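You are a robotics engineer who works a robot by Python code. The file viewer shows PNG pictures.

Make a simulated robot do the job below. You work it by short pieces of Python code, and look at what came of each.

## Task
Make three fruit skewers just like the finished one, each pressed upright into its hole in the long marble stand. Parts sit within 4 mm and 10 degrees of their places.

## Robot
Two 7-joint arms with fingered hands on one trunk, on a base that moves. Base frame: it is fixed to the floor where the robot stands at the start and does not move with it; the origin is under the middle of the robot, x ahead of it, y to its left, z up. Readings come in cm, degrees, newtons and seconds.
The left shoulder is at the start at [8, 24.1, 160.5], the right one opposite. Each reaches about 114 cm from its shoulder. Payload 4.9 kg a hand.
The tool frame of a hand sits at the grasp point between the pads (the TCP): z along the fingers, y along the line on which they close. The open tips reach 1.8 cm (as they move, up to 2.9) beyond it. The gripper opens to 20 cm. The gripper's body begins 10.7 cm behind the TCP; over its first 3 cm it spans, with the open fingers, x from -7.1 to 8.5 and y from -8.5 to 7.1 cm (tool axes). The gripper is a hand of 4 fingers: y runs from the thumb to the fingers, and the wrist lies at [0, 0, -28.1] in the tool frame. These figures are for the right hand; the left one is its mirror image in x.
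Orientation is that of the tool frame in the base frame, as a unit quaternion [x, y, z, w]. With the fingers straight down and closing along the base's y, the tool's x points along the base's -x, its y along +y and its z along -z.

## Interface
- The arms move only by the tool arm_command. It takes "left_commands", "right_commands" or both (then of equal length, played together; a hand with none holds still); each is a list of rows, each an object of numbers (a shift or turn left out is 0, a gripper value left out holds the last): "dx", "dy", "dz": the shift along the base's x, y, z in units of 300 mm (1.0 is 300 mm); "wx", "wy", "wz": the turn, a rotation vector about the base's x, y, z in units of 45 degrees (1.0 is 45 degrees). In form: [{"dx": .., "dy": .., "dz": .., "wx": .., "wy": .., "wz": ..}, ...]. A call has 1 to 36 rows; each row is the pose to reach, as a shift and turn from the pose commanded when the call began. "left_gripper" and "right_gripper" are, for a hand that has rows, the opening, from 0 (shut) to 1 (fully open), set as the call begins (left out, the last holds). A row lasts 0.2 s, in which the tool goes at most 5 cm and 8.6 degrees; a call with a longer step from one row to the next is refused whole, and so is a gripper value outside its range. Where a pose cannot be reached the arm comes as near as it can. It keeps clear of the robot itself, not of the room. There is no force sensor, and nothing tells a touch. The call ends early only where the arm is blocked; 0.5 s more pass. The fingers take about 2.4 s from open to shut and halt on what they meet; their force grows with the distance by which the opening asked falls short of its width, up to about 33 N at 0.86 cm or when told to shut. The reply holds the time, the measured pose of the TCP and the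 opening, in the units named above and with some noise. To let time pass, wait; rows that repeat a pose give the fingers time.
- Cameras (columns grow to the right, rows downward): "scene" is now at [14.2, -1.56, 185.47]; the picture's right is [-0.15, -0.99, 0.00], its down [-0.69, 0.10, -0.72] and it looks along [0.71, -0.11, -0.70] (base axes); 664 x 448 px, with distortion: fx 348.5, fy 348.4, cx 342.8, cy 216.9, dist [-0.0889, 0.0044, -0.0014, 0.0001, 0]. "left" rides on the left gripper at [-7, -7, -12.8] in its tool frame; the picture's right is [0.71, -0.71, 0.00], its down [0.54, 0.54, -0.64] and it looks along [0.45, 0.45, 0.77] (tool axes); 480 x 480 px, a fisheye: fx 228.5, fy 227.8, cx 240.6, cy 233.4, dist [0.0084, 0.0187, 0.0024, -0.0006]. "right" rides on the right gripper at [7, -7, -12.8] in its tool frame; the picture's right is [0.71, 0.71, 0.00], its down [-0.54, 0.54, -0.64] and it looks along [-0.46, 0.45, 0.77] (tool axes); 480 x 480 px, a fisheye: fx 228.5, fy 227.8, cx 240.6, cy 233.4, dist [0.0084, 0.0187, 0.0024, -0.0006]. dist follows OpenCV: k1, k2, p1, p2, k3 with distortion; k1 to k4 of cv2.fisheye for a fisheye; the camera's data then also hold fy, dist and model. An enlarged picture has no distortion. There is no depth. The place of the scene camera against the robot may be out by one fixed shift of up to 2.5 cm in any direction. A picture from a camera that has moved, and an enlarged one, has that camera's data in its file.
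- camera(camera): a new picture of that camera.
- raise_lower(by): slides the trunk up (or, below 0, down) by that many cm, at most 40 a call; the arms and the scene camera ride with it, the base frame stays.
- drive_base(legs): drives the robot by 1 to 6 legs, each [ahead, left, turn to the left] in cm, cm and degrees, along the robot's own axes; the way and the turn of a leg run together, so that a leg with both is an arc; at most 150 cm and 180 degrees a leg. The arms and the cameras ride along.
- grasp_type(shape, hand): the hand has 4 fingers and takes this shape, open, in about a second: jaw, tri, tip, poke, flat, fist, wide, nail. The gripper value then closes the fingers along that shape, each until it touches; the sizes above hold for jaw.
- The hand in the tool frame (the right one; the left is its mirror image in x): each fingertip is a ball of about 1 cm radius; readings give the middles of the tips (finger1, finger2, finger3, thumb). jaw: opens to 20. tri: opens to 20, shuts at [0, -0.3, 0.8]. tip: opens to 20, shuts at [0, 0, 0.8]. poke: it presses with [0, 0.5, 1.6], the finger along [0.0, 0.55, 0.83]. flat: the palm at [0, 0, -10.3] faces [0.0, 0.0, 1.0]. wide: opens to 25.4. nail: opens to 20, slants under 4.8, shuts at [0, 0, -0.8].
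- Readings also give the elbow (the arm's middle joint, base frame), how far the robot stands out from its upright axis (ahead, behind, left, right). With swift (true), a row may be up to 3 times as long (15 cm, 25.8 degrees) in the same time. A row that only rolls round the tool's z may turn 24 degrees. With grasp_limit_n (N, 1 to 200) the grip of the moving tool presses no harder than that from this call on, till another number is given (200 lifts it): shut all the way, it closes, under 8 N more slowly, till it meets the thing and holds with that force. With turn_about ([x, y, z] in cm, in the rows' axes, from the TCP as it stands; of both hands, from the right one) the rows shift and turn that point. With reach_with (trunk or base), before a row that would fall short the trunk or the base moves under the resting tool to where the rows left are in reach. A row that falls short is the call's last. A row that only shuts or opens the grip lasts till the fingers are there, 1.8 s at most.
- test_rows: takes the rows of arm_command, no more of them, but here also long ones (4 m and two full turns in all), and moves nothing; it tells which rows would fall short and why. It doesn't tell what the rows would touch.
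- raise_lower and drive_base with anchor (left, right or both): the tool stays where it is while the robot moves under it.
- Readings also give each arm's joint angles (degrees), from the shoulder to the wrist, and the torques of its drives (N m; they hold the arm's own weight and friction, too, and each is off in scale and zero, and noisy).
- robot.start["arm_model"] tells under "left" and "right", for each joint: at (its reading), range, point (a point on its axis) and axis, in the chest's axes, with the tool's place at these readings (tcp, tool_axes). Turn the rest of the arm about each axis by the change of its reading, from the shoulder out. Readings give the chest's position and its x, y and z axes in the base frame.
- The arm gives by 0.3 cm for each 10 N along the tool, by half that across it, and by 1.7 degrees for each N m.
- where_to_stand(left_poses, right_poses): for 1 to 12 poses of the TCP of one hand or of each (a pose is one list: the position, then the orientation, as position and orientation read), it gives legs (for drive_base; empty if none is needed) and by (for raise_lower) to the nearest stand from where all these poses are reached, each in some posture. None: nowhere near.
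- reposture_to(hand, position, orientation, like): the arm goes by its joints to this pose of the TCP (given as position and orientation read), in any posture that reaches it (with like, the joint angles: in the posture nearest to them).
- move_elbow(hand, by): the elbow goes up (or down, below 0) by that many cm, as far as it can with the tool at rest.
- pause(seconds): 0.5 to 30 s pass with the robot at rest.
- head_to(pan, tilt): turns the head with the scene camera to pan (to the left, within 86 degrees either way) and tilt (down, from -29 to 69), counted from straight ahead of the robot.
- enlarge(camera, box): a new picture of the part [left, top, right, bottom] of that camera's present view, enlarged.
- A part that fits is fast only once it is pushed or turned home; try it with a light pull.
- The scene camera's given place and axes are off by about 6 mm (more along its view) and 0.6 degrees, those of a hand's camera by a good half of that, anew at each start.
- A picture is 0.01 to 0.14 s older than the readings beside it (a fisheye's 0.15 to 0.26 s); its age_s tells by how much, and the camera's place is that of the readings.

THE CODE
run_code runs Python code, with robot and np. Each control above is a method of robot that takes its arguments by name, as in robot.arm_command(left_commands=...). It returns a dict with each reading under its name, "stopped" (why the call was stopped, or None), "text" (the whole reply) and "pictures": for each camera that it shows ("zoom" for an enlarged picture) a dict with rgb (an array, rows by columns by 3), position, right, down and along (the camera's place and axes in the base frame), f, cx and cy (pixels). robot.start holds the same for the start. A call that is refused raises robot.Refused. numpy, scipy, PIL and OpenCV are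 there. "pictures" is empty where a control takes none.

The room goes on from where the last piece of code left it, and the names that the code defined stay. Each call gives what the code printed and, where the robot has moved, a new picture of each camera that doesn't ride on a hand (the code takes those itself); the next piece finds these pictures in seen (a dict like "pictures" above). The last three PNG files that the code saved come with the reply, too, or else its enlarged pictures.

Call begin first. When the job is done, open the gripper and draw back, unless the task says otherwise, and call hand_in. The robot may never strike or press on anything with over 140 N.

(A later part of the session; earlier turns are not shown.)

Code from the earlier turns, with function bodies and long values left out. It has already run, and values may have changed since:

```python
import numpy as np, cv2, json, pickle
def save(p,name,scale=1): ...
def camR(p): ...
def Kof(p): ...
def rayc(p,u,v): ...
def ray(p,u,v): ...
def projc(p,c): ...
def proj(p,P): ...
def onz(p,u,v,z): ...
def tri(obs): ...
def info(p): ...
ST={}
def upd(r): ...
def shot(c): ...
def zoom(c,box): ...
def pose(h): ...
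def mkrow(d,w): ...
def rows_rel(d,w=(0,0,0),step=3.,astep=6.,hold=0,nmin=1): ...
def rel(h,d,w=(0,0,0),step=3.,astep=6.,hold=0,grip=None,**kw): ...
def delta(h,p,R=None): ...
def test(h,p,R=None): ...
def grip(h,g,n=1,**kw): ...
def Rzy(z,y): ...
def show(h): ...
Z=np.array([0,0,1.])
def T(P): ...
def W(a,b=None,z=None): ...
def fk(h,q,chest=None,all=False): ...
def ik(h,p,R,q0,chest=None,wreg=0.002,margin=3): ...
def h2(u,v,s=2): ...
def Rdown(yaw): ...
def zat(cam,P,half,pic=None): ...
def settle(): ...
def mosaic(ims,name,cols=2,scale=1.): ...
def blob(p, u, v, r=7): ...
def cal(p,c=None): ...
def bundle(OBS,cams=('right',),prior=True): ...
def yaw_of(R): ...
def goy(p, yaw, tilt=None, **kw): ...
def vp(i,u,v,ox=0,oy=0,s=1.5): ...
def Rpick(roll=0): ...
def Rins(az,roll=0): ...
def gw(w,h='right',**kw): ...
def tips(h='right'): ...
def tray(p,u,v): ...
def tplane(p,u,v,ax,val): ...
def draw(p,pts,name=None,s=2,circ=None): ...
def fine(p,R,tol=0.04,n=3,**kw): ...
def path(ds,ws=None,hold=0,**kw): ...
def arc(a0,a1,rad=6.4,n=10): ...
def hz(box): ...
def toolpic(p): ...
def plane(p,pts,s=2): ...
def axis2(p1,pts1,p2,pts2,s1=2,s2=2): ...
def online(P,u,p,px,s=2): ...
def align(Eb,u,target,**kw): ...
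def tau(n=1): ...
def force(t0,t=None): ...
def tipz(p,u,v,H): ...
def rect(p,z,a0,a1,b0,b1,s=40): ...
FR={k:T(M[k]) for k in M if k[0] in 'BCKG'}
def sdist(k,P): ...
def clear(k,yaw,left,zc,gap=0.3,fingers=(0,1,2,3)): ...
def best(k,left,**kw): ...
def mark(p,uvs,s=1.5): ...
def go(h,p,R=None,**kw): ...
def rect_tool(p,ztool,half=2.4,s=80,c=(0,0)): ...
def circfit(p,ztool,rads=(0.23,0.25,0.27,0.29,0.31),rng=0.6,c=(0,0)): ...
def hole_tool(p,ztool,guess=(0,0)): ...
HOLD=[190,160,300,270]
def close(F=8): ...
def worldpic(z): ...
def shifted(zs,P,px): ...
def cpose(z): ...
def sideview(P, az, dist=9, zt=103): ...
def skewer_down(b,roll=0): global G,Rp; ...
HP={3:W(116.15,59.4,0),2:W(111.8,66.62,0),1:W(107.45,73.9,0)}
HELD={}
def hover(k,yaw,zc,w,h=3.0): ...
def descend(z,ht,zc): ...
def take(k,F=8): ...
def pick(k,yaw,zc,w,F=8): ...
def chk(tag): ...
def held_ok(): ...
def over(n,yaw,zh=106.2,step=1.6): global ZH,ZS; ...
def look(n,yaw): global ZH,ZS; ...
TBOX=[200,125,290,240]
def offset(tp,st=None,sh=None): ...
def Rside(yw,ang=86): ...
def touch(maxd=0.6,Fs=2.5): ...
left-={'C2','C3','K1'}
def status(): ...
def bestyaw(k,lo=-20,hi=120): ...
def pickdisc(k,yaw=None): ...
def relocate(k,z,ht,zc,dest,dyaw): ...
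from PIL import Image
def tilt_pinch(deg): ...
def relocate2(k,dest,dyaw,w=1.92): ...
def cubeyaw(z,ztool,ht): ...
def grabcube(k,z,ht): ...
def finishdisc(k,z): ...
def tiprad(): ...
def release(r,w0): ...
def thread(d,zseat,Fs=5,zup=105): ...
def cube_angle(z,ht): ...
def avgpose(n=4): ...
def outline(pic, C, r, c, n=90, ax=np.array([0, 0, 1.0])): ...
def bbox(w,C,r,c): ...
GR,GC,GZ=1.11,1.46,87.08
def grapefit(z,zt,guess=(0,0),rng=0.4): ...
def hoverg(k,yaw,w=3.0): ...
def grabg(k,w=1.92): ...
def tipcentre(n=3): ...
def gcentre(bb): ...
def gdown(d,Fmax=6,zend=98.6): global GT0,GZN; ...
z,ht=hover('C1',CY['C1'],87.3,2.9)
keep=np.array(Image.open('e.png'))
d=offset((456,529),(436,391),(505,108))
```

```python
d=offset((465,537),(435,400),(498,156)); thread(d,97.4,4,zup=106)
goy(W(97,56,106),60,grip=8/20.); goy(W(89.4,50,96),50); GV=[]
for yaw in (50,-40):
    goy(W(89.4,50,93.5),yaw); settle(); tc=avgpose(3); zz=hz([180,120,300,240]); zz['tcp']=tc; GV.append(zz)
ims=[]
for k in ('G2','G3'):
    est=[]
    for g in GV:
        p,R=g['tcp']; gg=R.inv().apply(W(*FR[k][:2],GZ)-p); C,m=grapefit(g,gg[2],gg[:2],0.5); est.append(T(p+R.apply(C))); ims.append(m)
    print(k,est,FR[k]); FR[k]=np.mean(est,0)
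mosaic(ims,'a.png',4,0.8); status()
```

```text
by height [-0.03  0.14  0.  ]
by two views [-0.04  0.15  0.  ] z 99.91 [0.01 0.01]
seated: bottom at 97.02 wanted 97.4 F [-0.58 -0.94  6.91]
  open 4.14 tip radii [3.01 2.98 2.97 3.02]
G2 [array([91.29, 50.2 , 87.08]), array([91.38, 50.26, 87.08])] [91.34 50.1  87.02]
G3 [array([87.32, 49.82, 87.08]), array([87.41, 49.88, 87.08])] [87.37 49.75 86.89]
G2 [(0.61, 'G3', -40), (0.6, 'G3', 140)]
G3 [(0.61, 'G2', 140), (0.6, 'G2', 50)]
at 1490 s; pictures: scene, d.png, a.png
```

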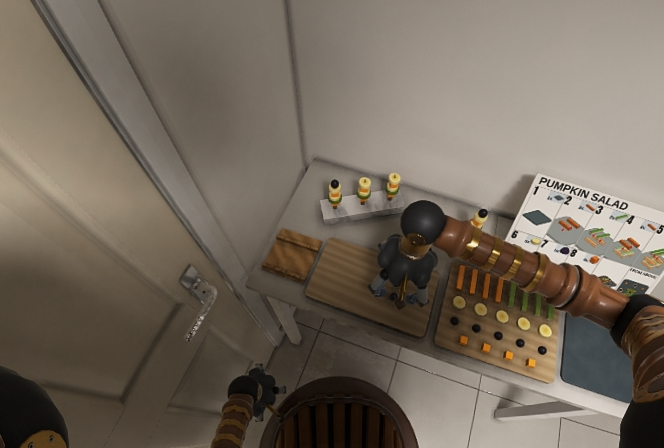

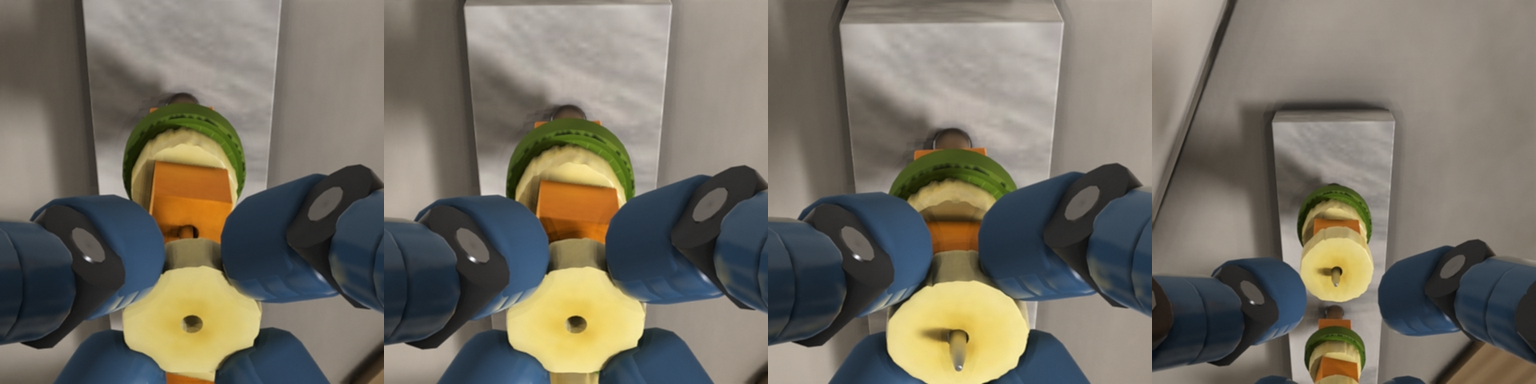

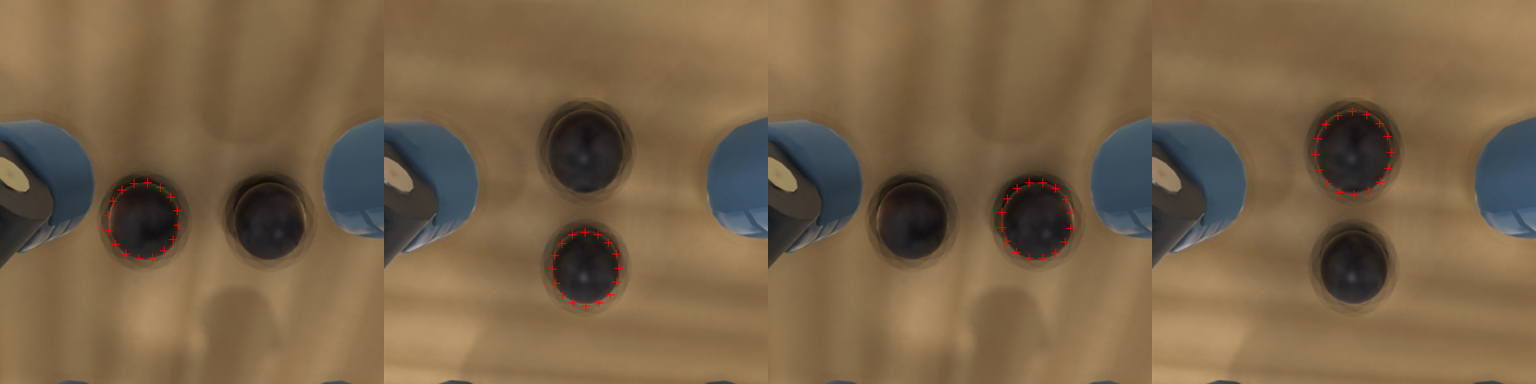

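```python
def aroundg(k,yaw):
    z,ht=hoverg(k,yaw); assert np.linalg.norm(ht[:2])<0.4
    descend(z,ht,87.5)
    for i in range(2):
        p,R=avgpose(2); z1=hz(HOLD); h1,m1=grapefit(z1,p[2]-GZ); print(h1,tiprad())
        if np.linalg.norm(h1[:2])<0.09 or np.linalg.norm(h1[:2])>0.3 or i: break
        dd=R.apply(np.r_[h1[:2],0]); dd[2]=0; rel('right',dd,step=0.1)
    mosaic([z['mark'],m1],'a.png',2,1.3)
aroundg('G2',50)
```

```text
hover G2 [91.42 50.32 92.07] grape in tool [ 0.16 -0.04  4.99] expected [ 0.14 -0.01  4.99]
down [91.23 49.95 88.39] F [ 0.74  0.22 -0.54]
[-0.17  0.08  1.32] [2.41 2.46 2.41 2.51]
[ 0.   -0.1   1.28] [2.41 2.46 2.41 2.51]
at 1502 s; pictures: scene, a.png
```

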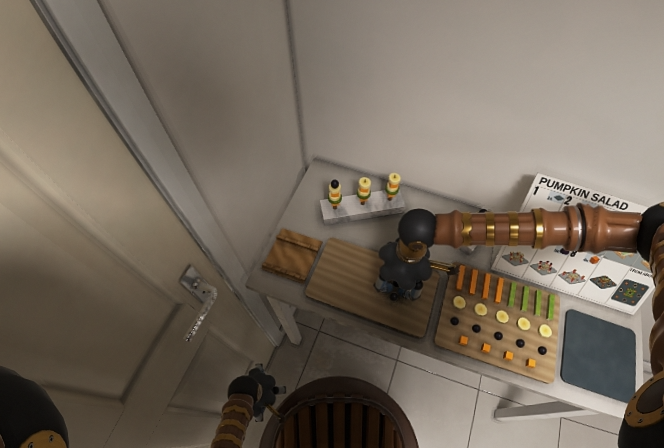

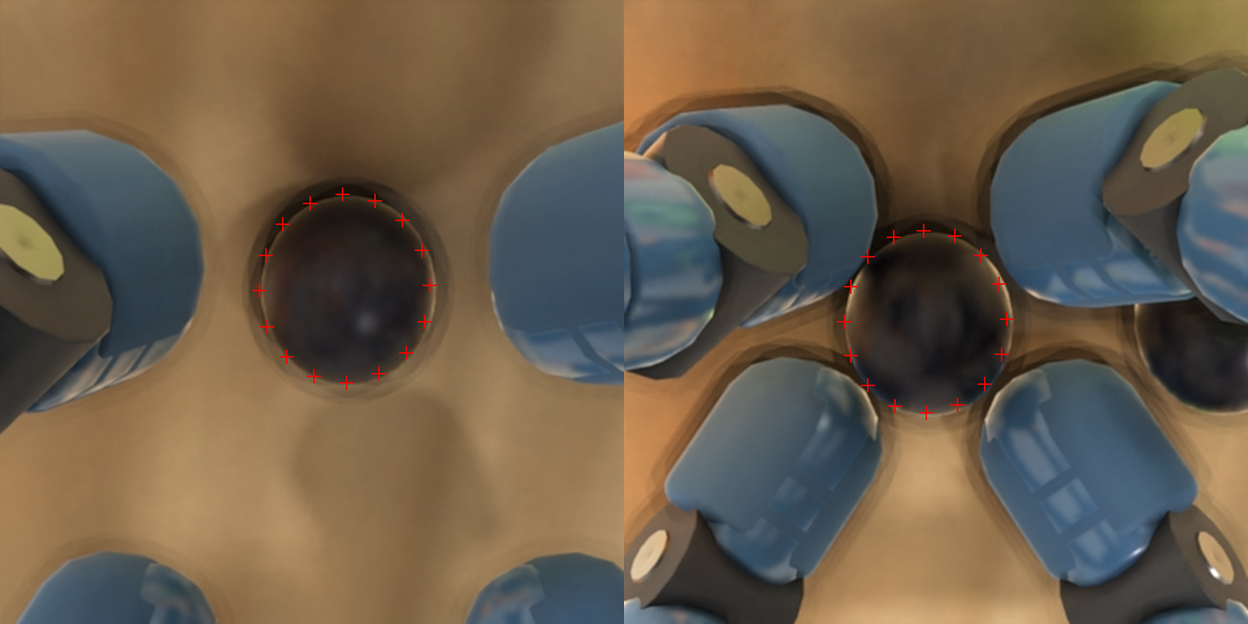

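```python
def grabg(k,w=1.92):
    z0,zz=touch(); assert 87.8<zz<88.35
    zt=1.03; h0,m0=grapefit(z0,zt); gw(w); settle(); z1=hz(HOLD); print(ST['right_width'],ST['right_fingertips'])
    rel('right',Z*0.6,step=0.12); upd(robot.pause(seconds=1)); z2=hz(HOLD); tc=tipcentre(2)
    ring=[(q,'red') for q in outline(toolpic(z2),np.array([tc[0],tc[1],1.0]),GR,GC,16)]
    print('before',h0,'tips',tc,ST['right_width']); mosaic([m0,mark(z1,ring,1),mark(z2,ring,1)],'a.png',3,1.1)
    HELD.update(k=k,zc=1.0,ztop=1.0-GC,zbot=2.0,ht=np.array([tc[0],tc[1],1.0])); left.discard(k)
grabg('G2')
```

```text
touch after 2 TCP z 88.08 F [-0.11 -0.74  2.79]
2.24 [[1.77, -0.04, 0.62], [0.11, 1.78, 0.56], [-1.66, 0.03, 0.61], [-0.04, -1.72, 0.68]]
before [ 0.05 -0.2   1.03] tips [ 0.   -0.02  0.62] 2.19
at 1510 s; pictures: scene, a.png
```

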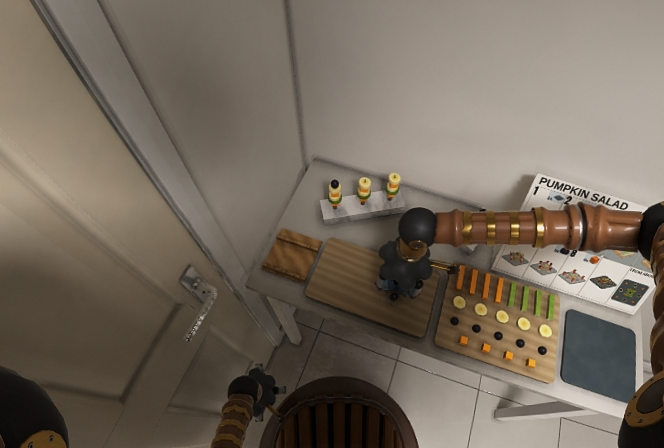

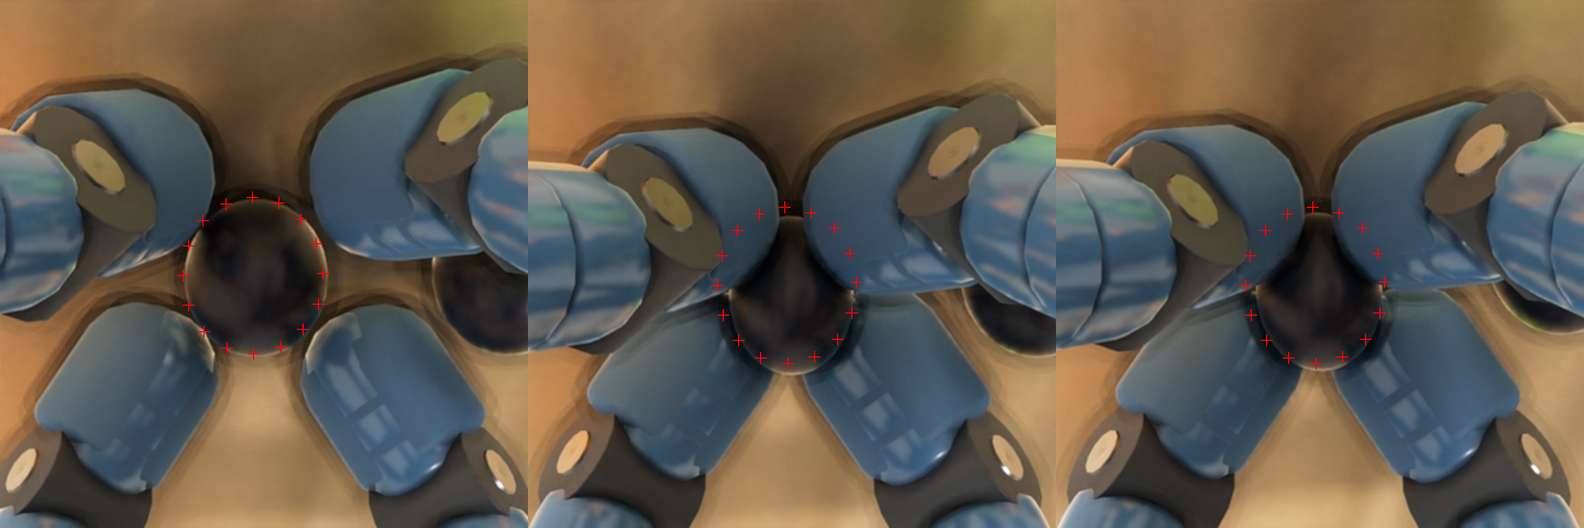

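```python
rel('right',-Z*0.52,step=0.12); settle(); gw(3.1); settle(); settle(); print(tiprad())
z1=hz(HOLD); h1,m1=grapefit(z1,1.08); print(h1); mosaic([m1],'a.png',1,1.5)
```

```text
[2.5  2.47 2.47 2.48]
[ 0.05 -0.2   1.08]
at 1515 s; pictures: scene, a.png
```

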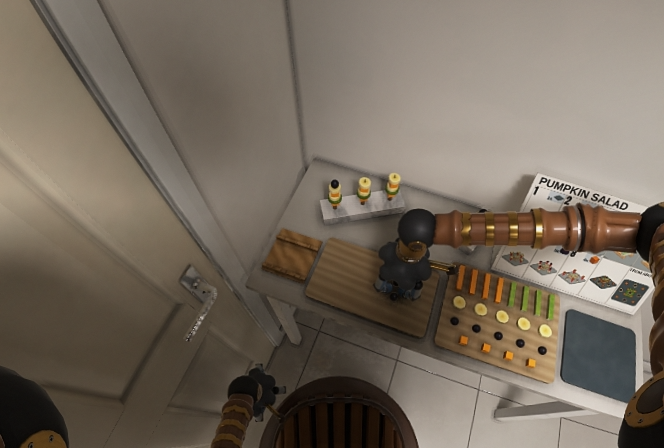

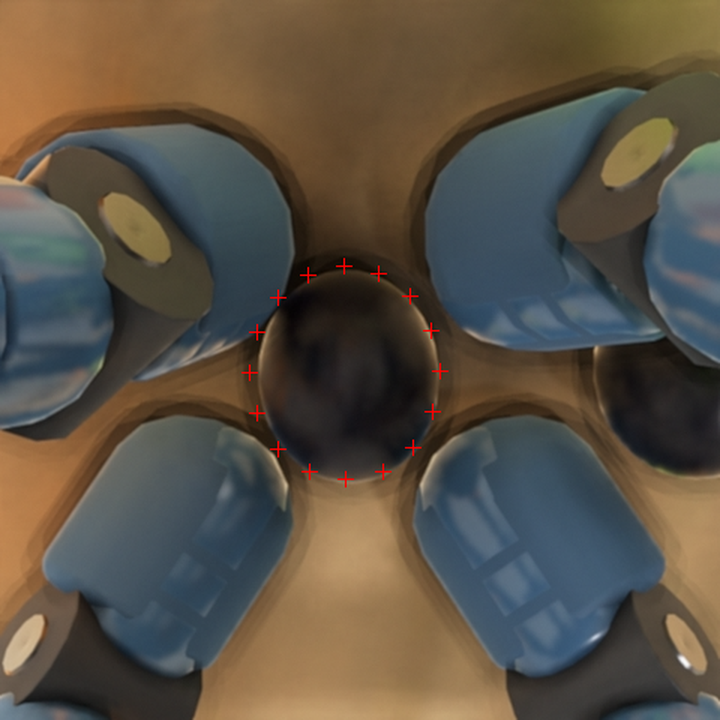

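```python
def gshift(x,y):
    R=pose('right')[1]; dd=R.apply([x,y,0]); dd[2]=0; rel('right',Z*0.15,step=0.15); rel('right',dd,step=0.1); settle(); z0,zz=touch(); 
    h1,m1=grapefit(z0,1.03); print(h1); return z0
z0=gshift(0.03,-0.19)
ring=[(q,'red') for q in outline(toolpic(z0),np.array([0.03,0.05,1.03]),GR,GC,16)]; mosaic([mark(z0,ring,1)],'a.png',1,1.5)
```

```text
touch after 3 TCP z 88.03 F [-0.53 -0.26  2.56]
[-0.05  0.1   1.03]
at 1520 s; pictures: scene, a.png
```

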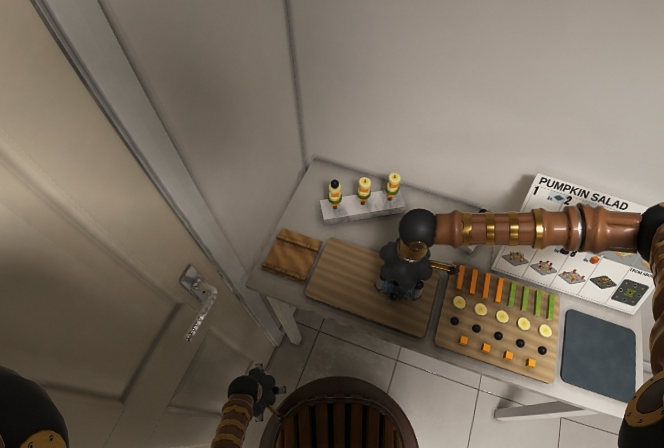

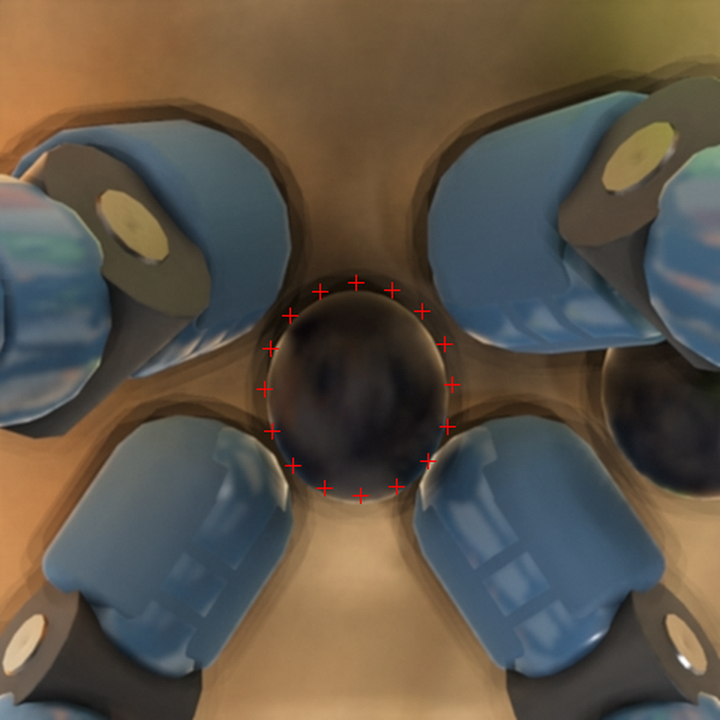

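```python
def closeg(k,z0,w=1.92):
    gw(w); settle(); z1=hz(HOLD); print(ST['right_width'],ST['right_fingertips'])
    rel('right',Z*0.6,step=0.12); upd(robot.pause(seconds=1)); z2=hz(HOLD); tc=tipcentre(2)
    ring=[(q,'red') for q in outline(toolpic(z2),np.array([0.0,0.05,1.0]),GR,GC,16)]
    print('tips',tc,ST['right_width']); mosaic([mark(z0,ring,1),mark(z1,ring,1),mark(z2,ring,1)],'a.png',3,1.1)
    HELD.update(k=k,zc=1.0,ztop=1.0-GC,zbot=2.0,ht=np.array([tc[0],tc[1],1.0])); left.discard(k)
closeg('G2',z0); assert ST['right_width']>2.0
rel('right',Z*4,step=0.8); over(2,76,step=1.3)
```

```text
2.35 [[1.7, -0.01, 0.53], [0.05, 1.69, 0.6], [-1.67, -0.16, 0.57], [0.05, -1.69, 0.64]]
tips [-0.1   0.    0.61] 2.24
over 2 [111.84  66.63 106.31] w 2.24 tilt [ 0.04 -0.22  0.22] expected tip px [471.99 523.44]
at 1537 s; pictures: scene, a.png, b.png, c.png
```

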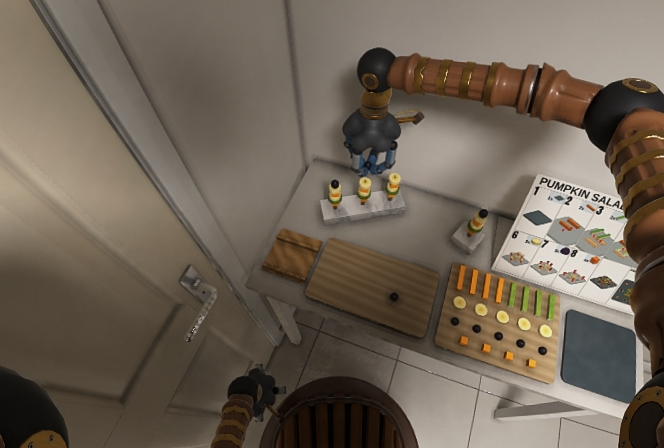

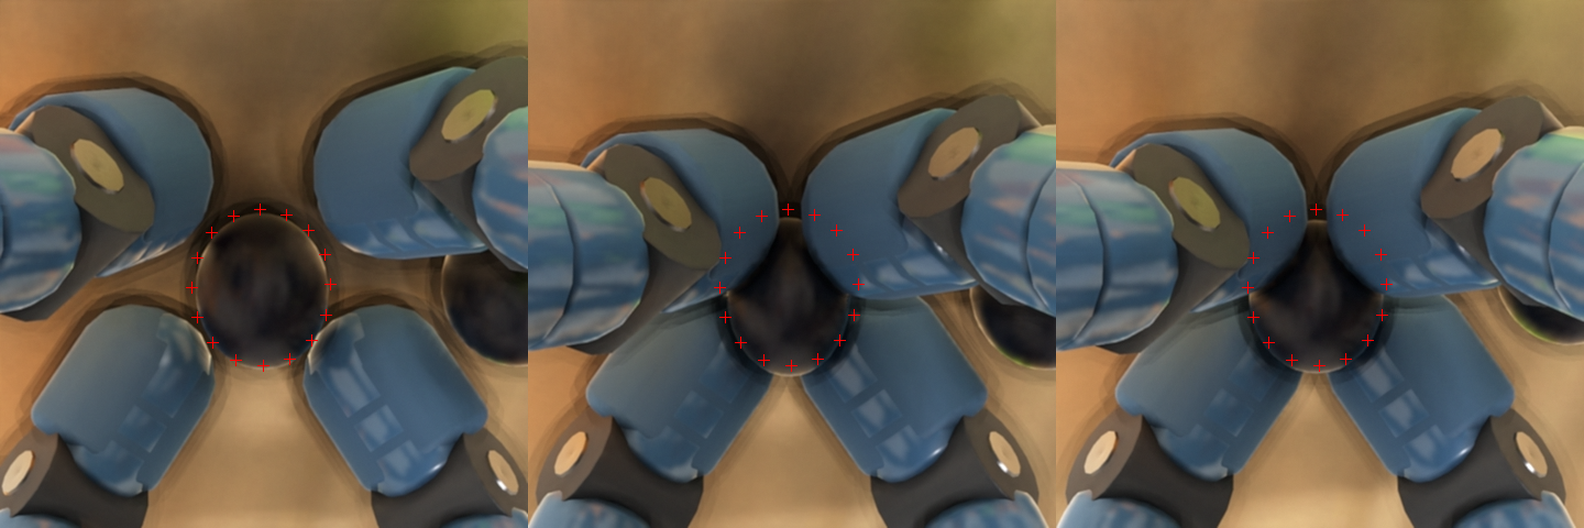

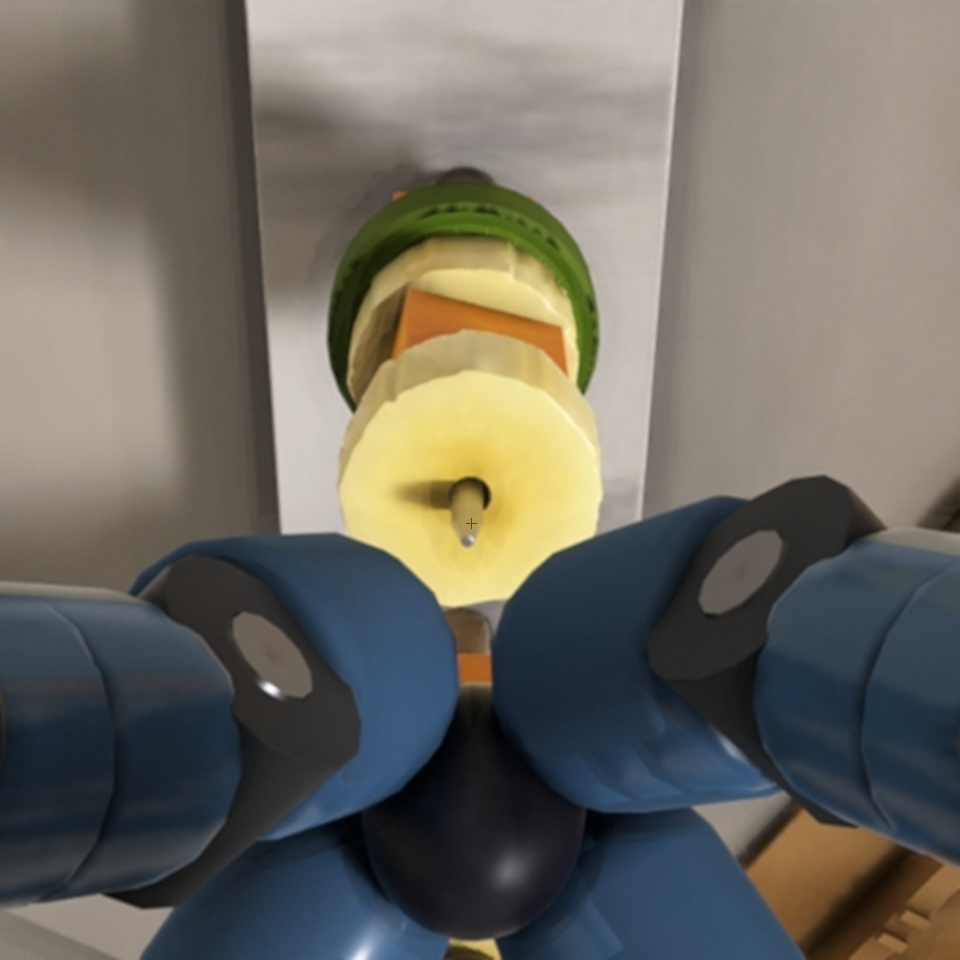

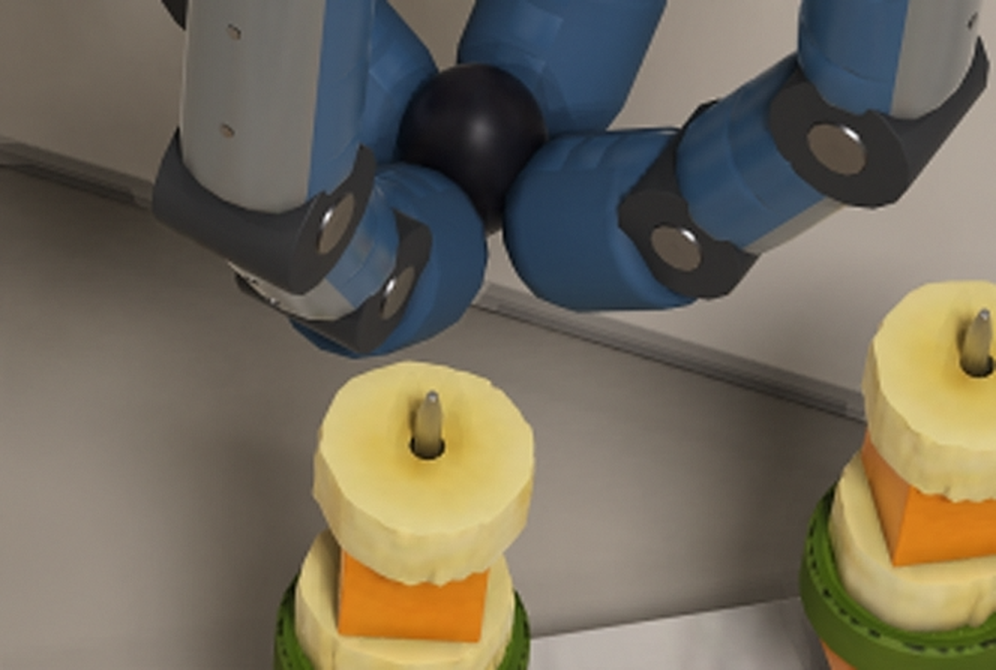

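```python
gcentre([364,586,684,938])
d=offset((468,541),(432,395),(474,150)); gdown(d)
```

```text
grape centre [-0.08  0.11  0.93] box residual [-2.98  1.98 -2.72  1.  ] tips [-0.06  0.    0.6 ]
by height [-0.04  0.1   0.  ]
by two views [-0.09  0.2   0.  ] z 99.79 [0.02 0.02]
100.2 100.26 [-0.02 -0.29  0.16]
100.05 100.0 [-0.05  0.1   0.32]
99.9 99.93 [-0.04 -0.01 -0.2 ]
99.75 99.69 [ 0.06 -0.03 -0.07]
99.6 99.56 [-0.04  0.07  0.16]
99.45 99.24 [-0.19  0.14 -0.05]
99.3 99.26 [ 0.05  0.08 -0.23]
99.15 99.04 [-0.04  0.15 -0.21]
99.0 98.84 [-0.01 -0.13  0.12]
98.85 98.86 [ 0.18 -0.03  0.04]
98.7 98.81 [-0.17 -0.13  1.43]
98.55 98.69 [ 0.34 -0.68  3.8 ]
at 1558 s; pictures: scene, d.png, c.png
```

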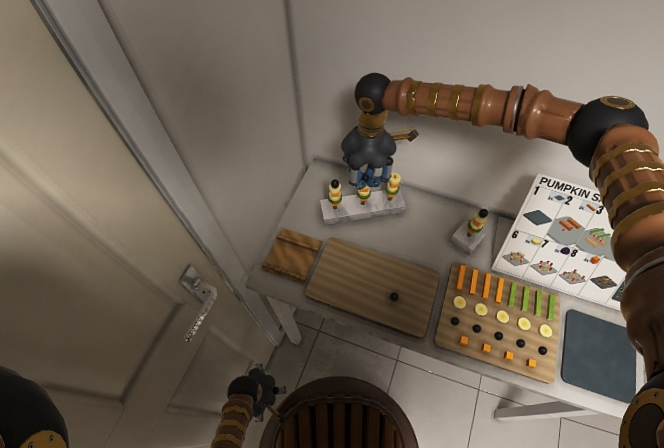

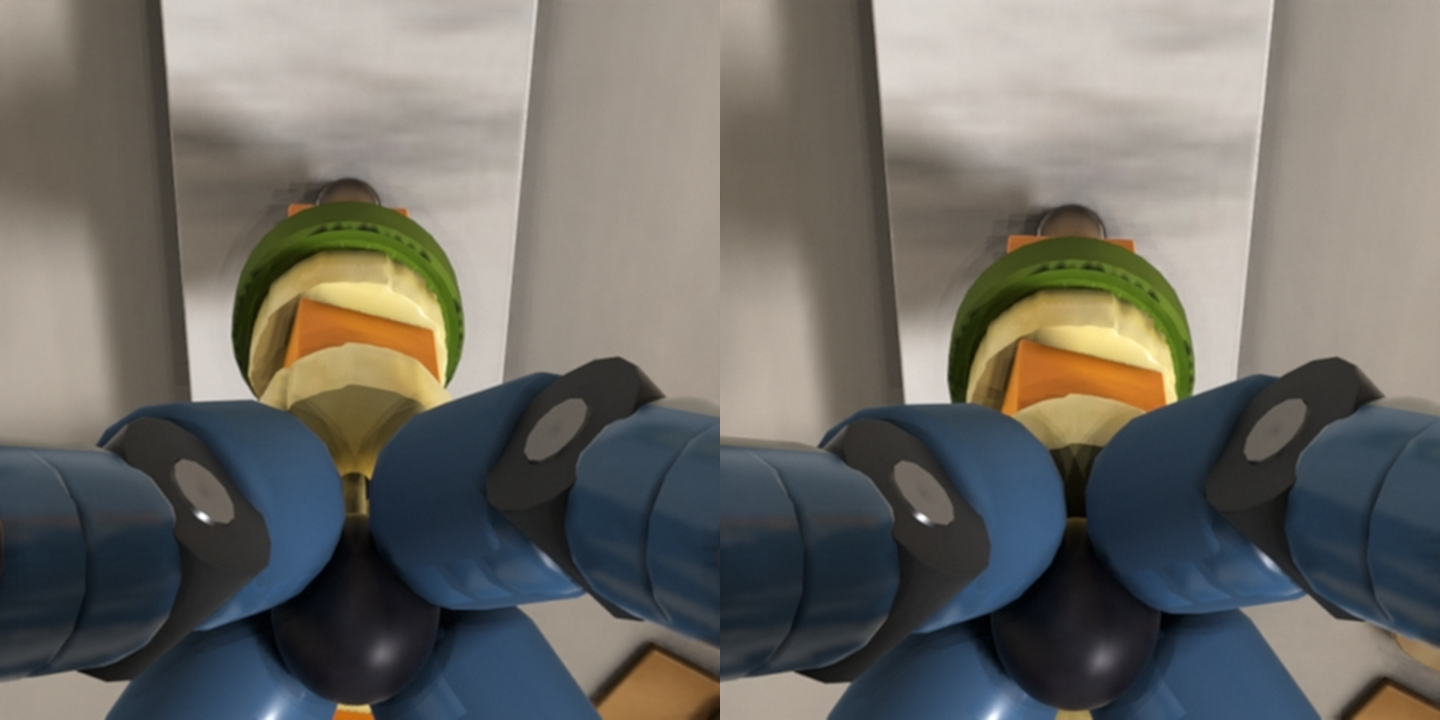

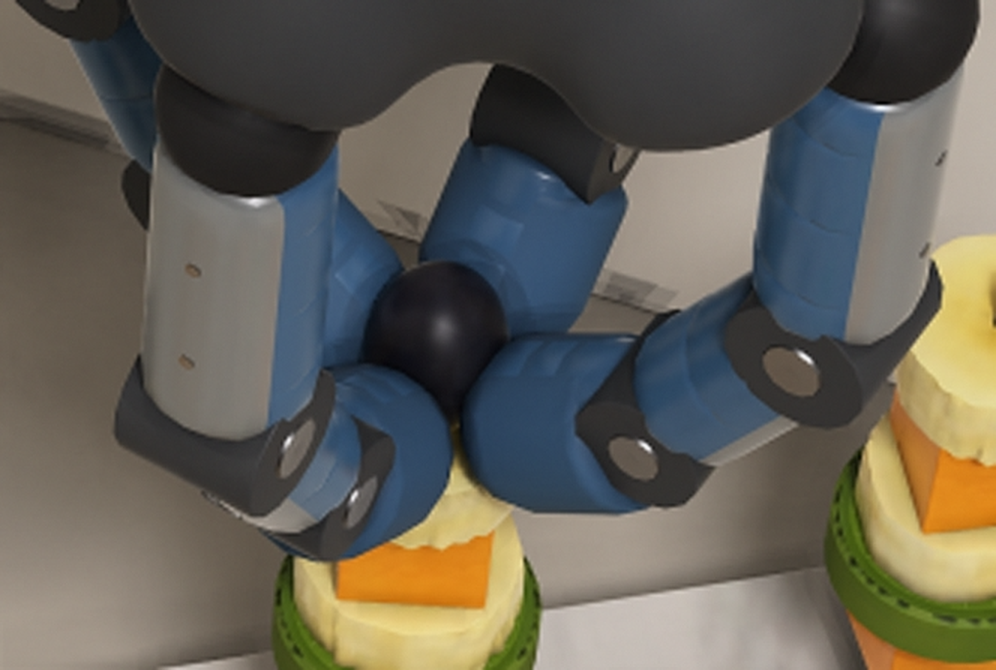

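```python
def gfinish():
    for i in range(2):
        rel('right',-Z*0.12,step=0.08); settle(); print(round(pose('right')[0][2]-HELD['zbot'],2),force(GT0))
    ims=[hz(TBOX)]
    rel('right',Z*0.42,step=0.15); settle()
    release(1.11,3.3); ims.append(hz(TBOX)); rel('right',Z*5.8,step=1); settle(); ims.append(hz([180,80,310,230])); mosaic(ims,'d.png',3,1)
gfinish()
z,ht=hoverg('G3',50); assert np.linalg.norm(ht[:2])<0.4
descend(z,ht,87.4); z0,zz=touch(); h1,m1=grapefit(z0,1.03); print(h1)
ring=[(q,'red') for q in outline(toolpic(z0),np.array([0.0,0.08,1.0]),GR,GC,16)]; mosaic([mark(z0,ring,1)],'a.png',1,1.5)
save(zat('scene',HP[2]+Z*95,28),'c.png',1.5)
```

```text
98.74 [-0.55 -0.86  6.14]
98.73 [-0.33 -1.29  8.42]
  open 3.3 tip radii [2.66 2.61 2.62 2.45]
hover G3 [87.17 50.02 91.92] grape in tool [ 0.02 -0.19  4.84] expected [-0.03 -0.24  4.84]
down [87.45 49.82 88.27] F [-0.01  0.05  0.27]
touch after 2 TCP z 88.09 F [ 0.12 -1.1   3.8 ]
[0.25 0.05 1.03]
at 1582 s; pictures: scene, d.png, a.png, c.png
```

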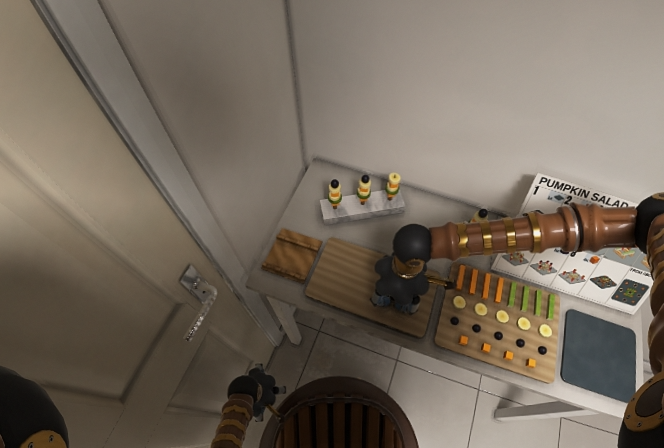

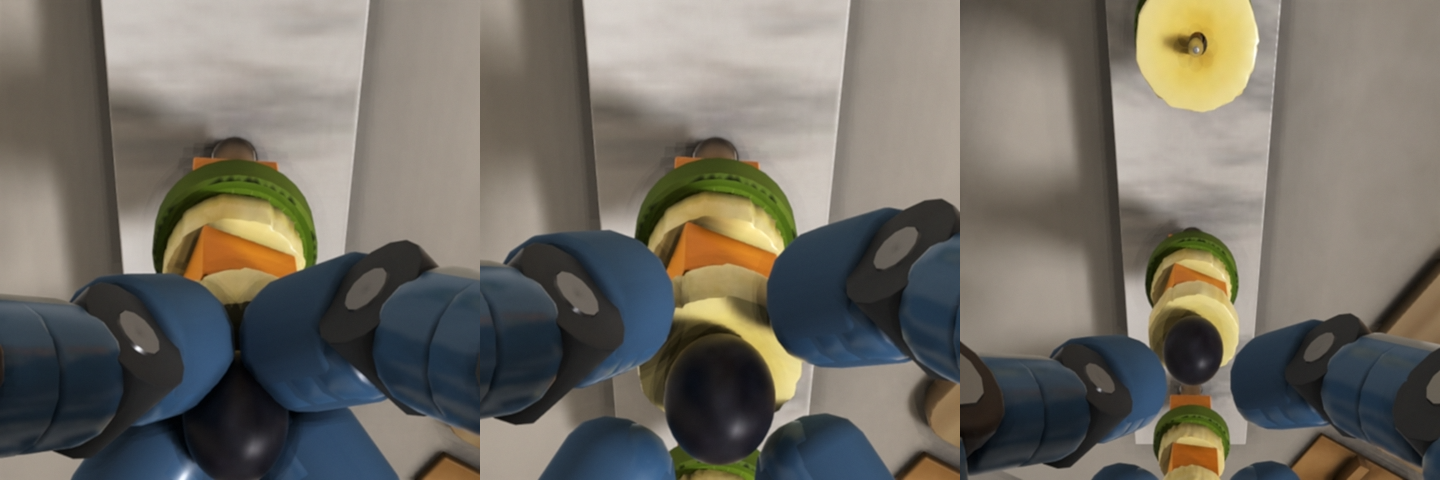

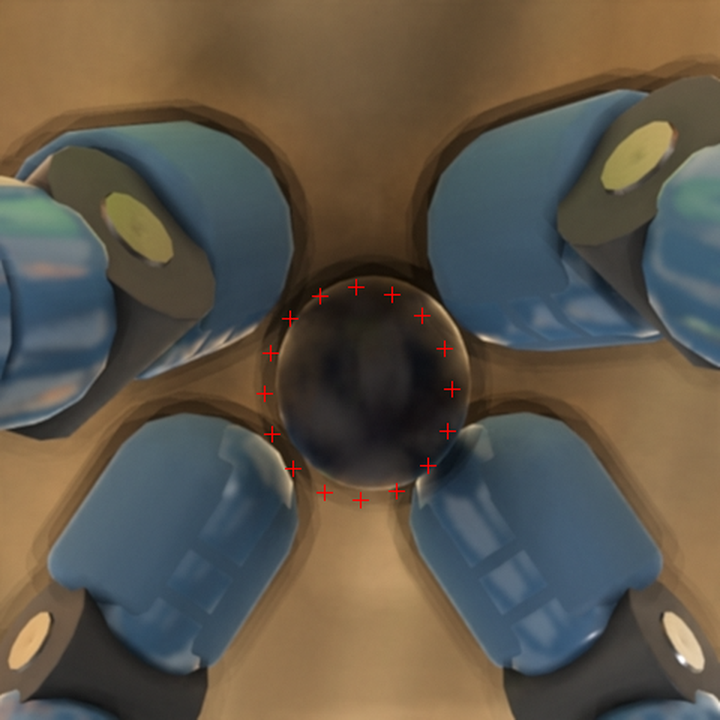

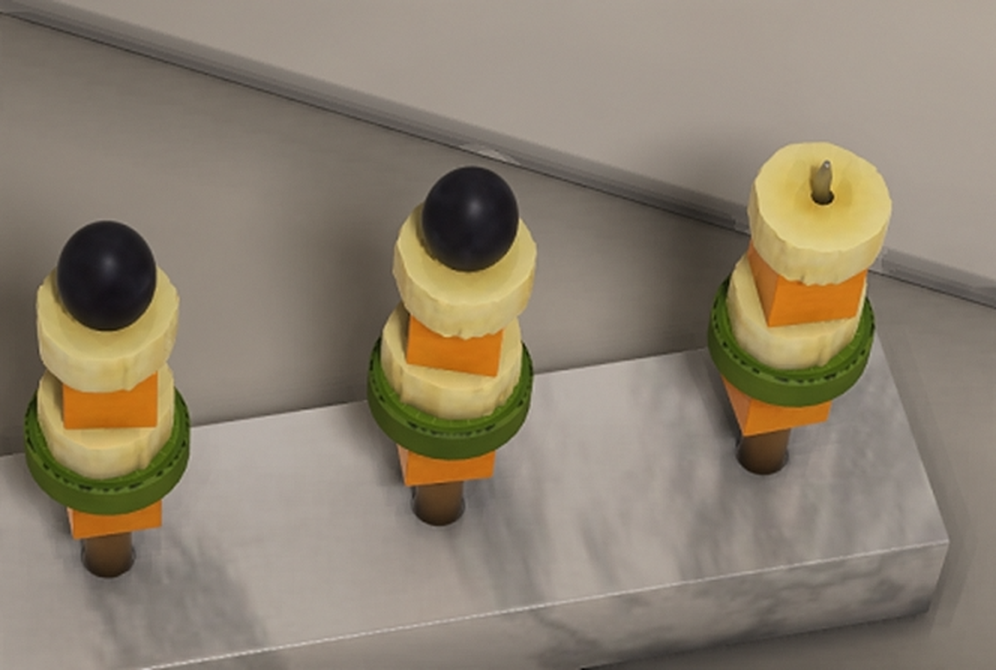

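```python
z0=gshift(0.26,-0.02)
ring=[(q,'red') for q in outline(toolpic(z0),np.array([0.0,0.08,1.0]),GR,GC,16)]; mosaic([mark(z0,ring,1)],'a.png',1,1.5)
```

```text
touch after 2 TCP z 88.08 F [-0.18  0.87  3.7 ]
[0.   0.1  1.03]
at 1586 s; pictures: scene, a.png
```

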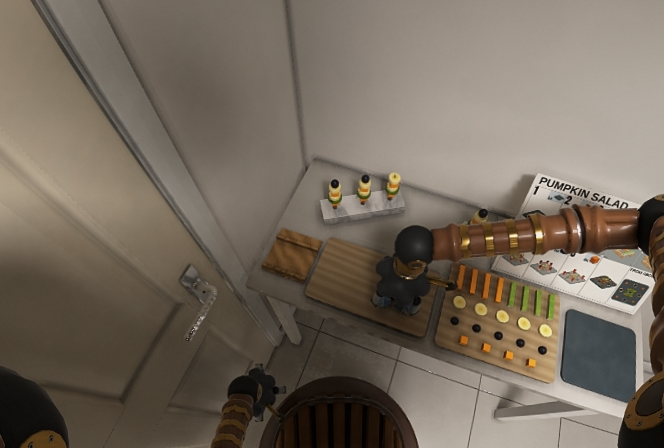

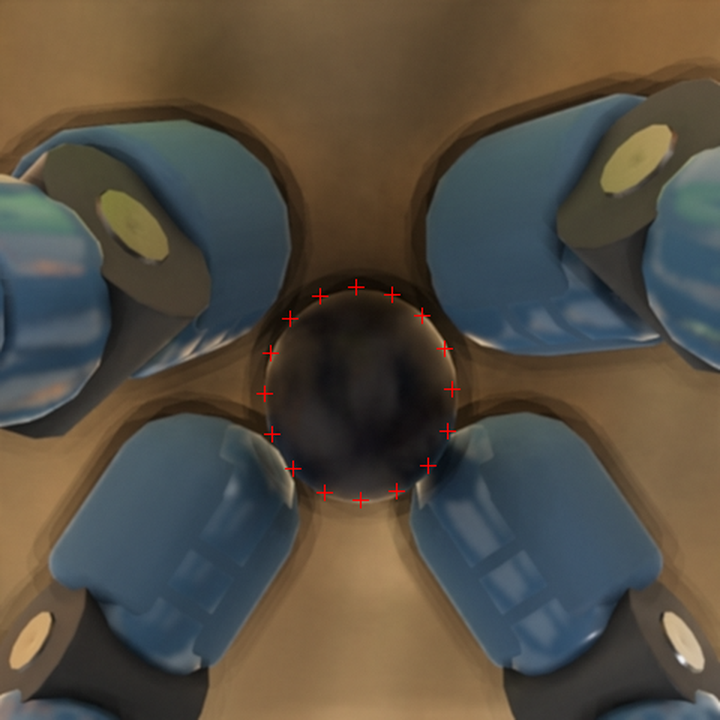

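```python
closeg('G3',z0,1.96); assert ST['right_width']>2.0
rel('right',Z*4,step=0.8); over(3,76,step=1.3)
```

```text
2.34 [[1.65, 0.13, 0.65], [-0.04, 1.71, 0.58], [-1.7, -0.11, 0.52], [-0.03, -1.75, 0.61]]
tips [-0.05 -0.08  0.65] 2.32
over 3 [116.42  59.35 106.13] w 2.34 tilt [-0.05 -0.27 -0.07] expected tip px [485.98 544.13]
at 1603 s; pictures: scene, a.png, b.png, c.png
```

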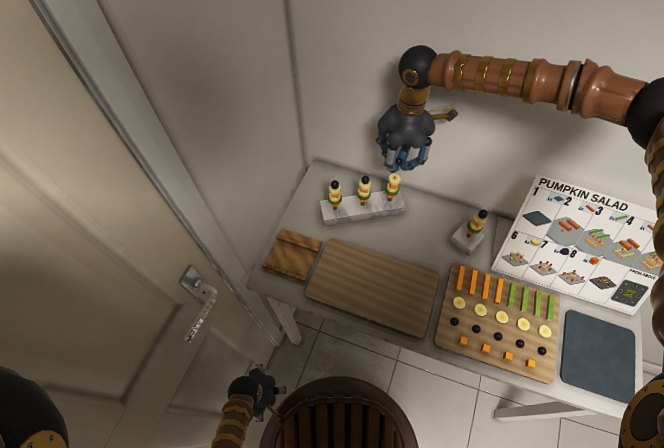

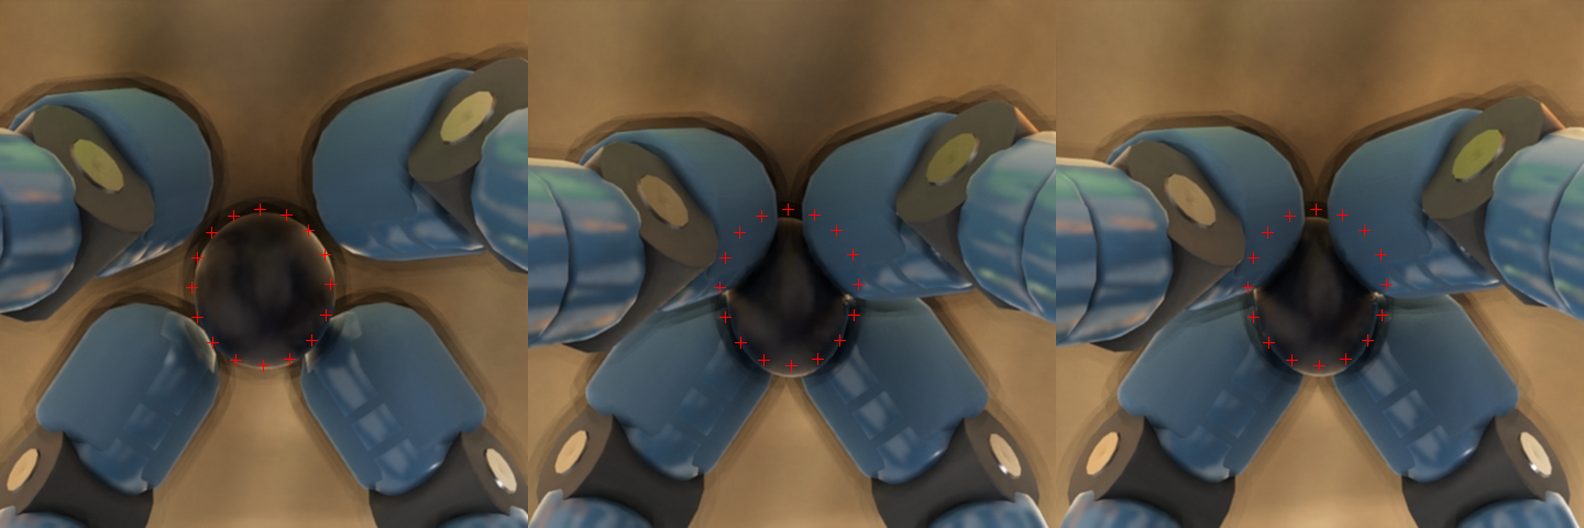

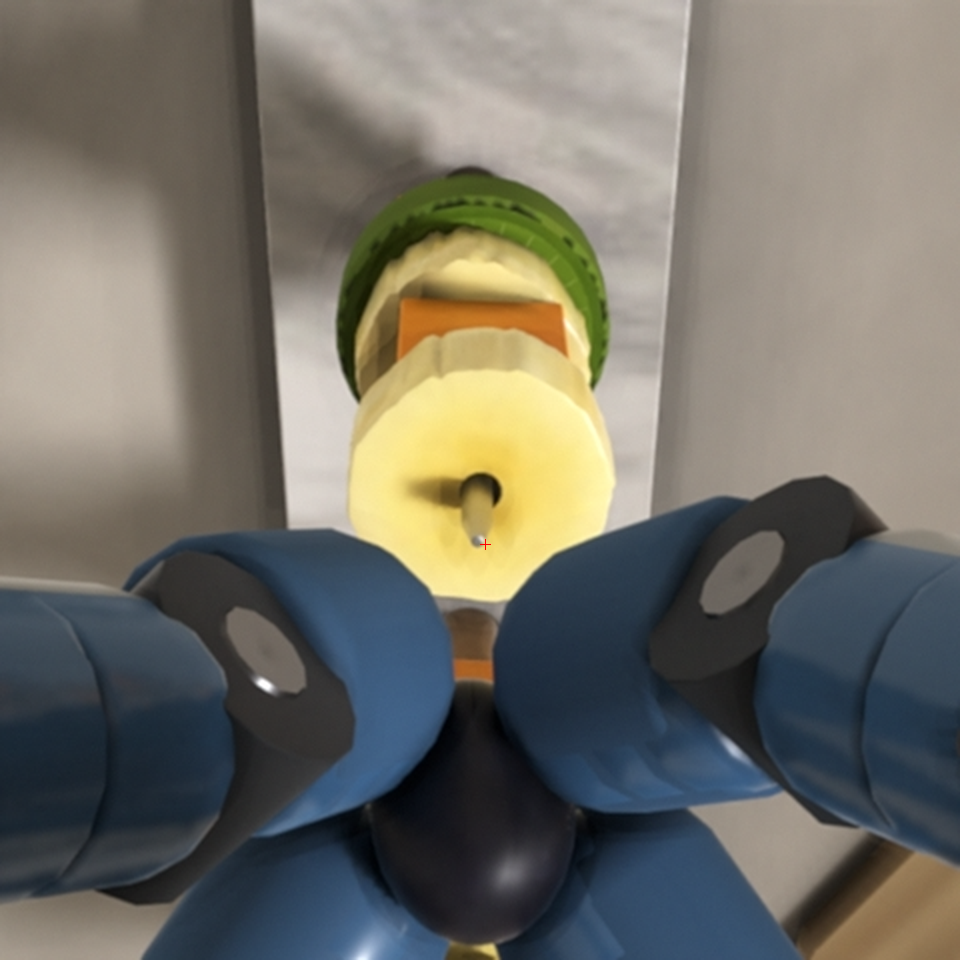

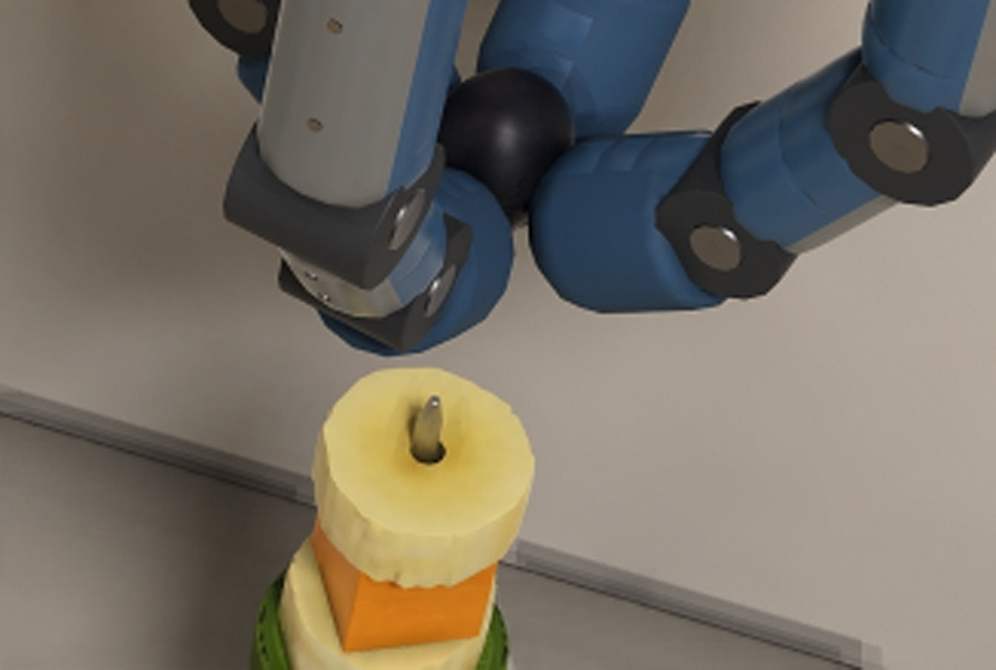

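```python
gcentre([364,586,680,944])
d=offset((478,542),(434,400),(505,149)); gdown(d)
```

```text
grape centre [-0.07  0.1   0.9 ] box residual [-3.23  1.95 -0.67 -1.7 ] tips [-0.05 -0.05  0.64]
by height [-0.11 -0.02  0.  ]
by two views [-0.19  0.17  0.  ] z 99.63 [0.04 0.04]
100.2 100.21 [0.13 0.07 0.01]
100.05 99.97 [-0.02  0.12  0.05]
99.9 99.89 [-0.14  0.19  0.17]
99.75 99.77 [ 0.29  0.11 -0.34]
99.6 99.35 [ 0.07 -0.   -0.13]
99.45 99.52 [0.08 0.02 0.26]
99.3 99.26 [-0.12 -0.26  0.31]
99.15 99.16 [ 0.17 -0.91  0.07]
99.0 99.04 [ 0.32  0.15 -0.34]
98.85 98.9 [-0.2  -0.41  0.22]
98.7 98.65 [-0.52 -0.48  1.68]
98.55 98.83 [-0.16 -0.31  5.38]
at 1623 s; pictures: scene, d.png, c.png
```

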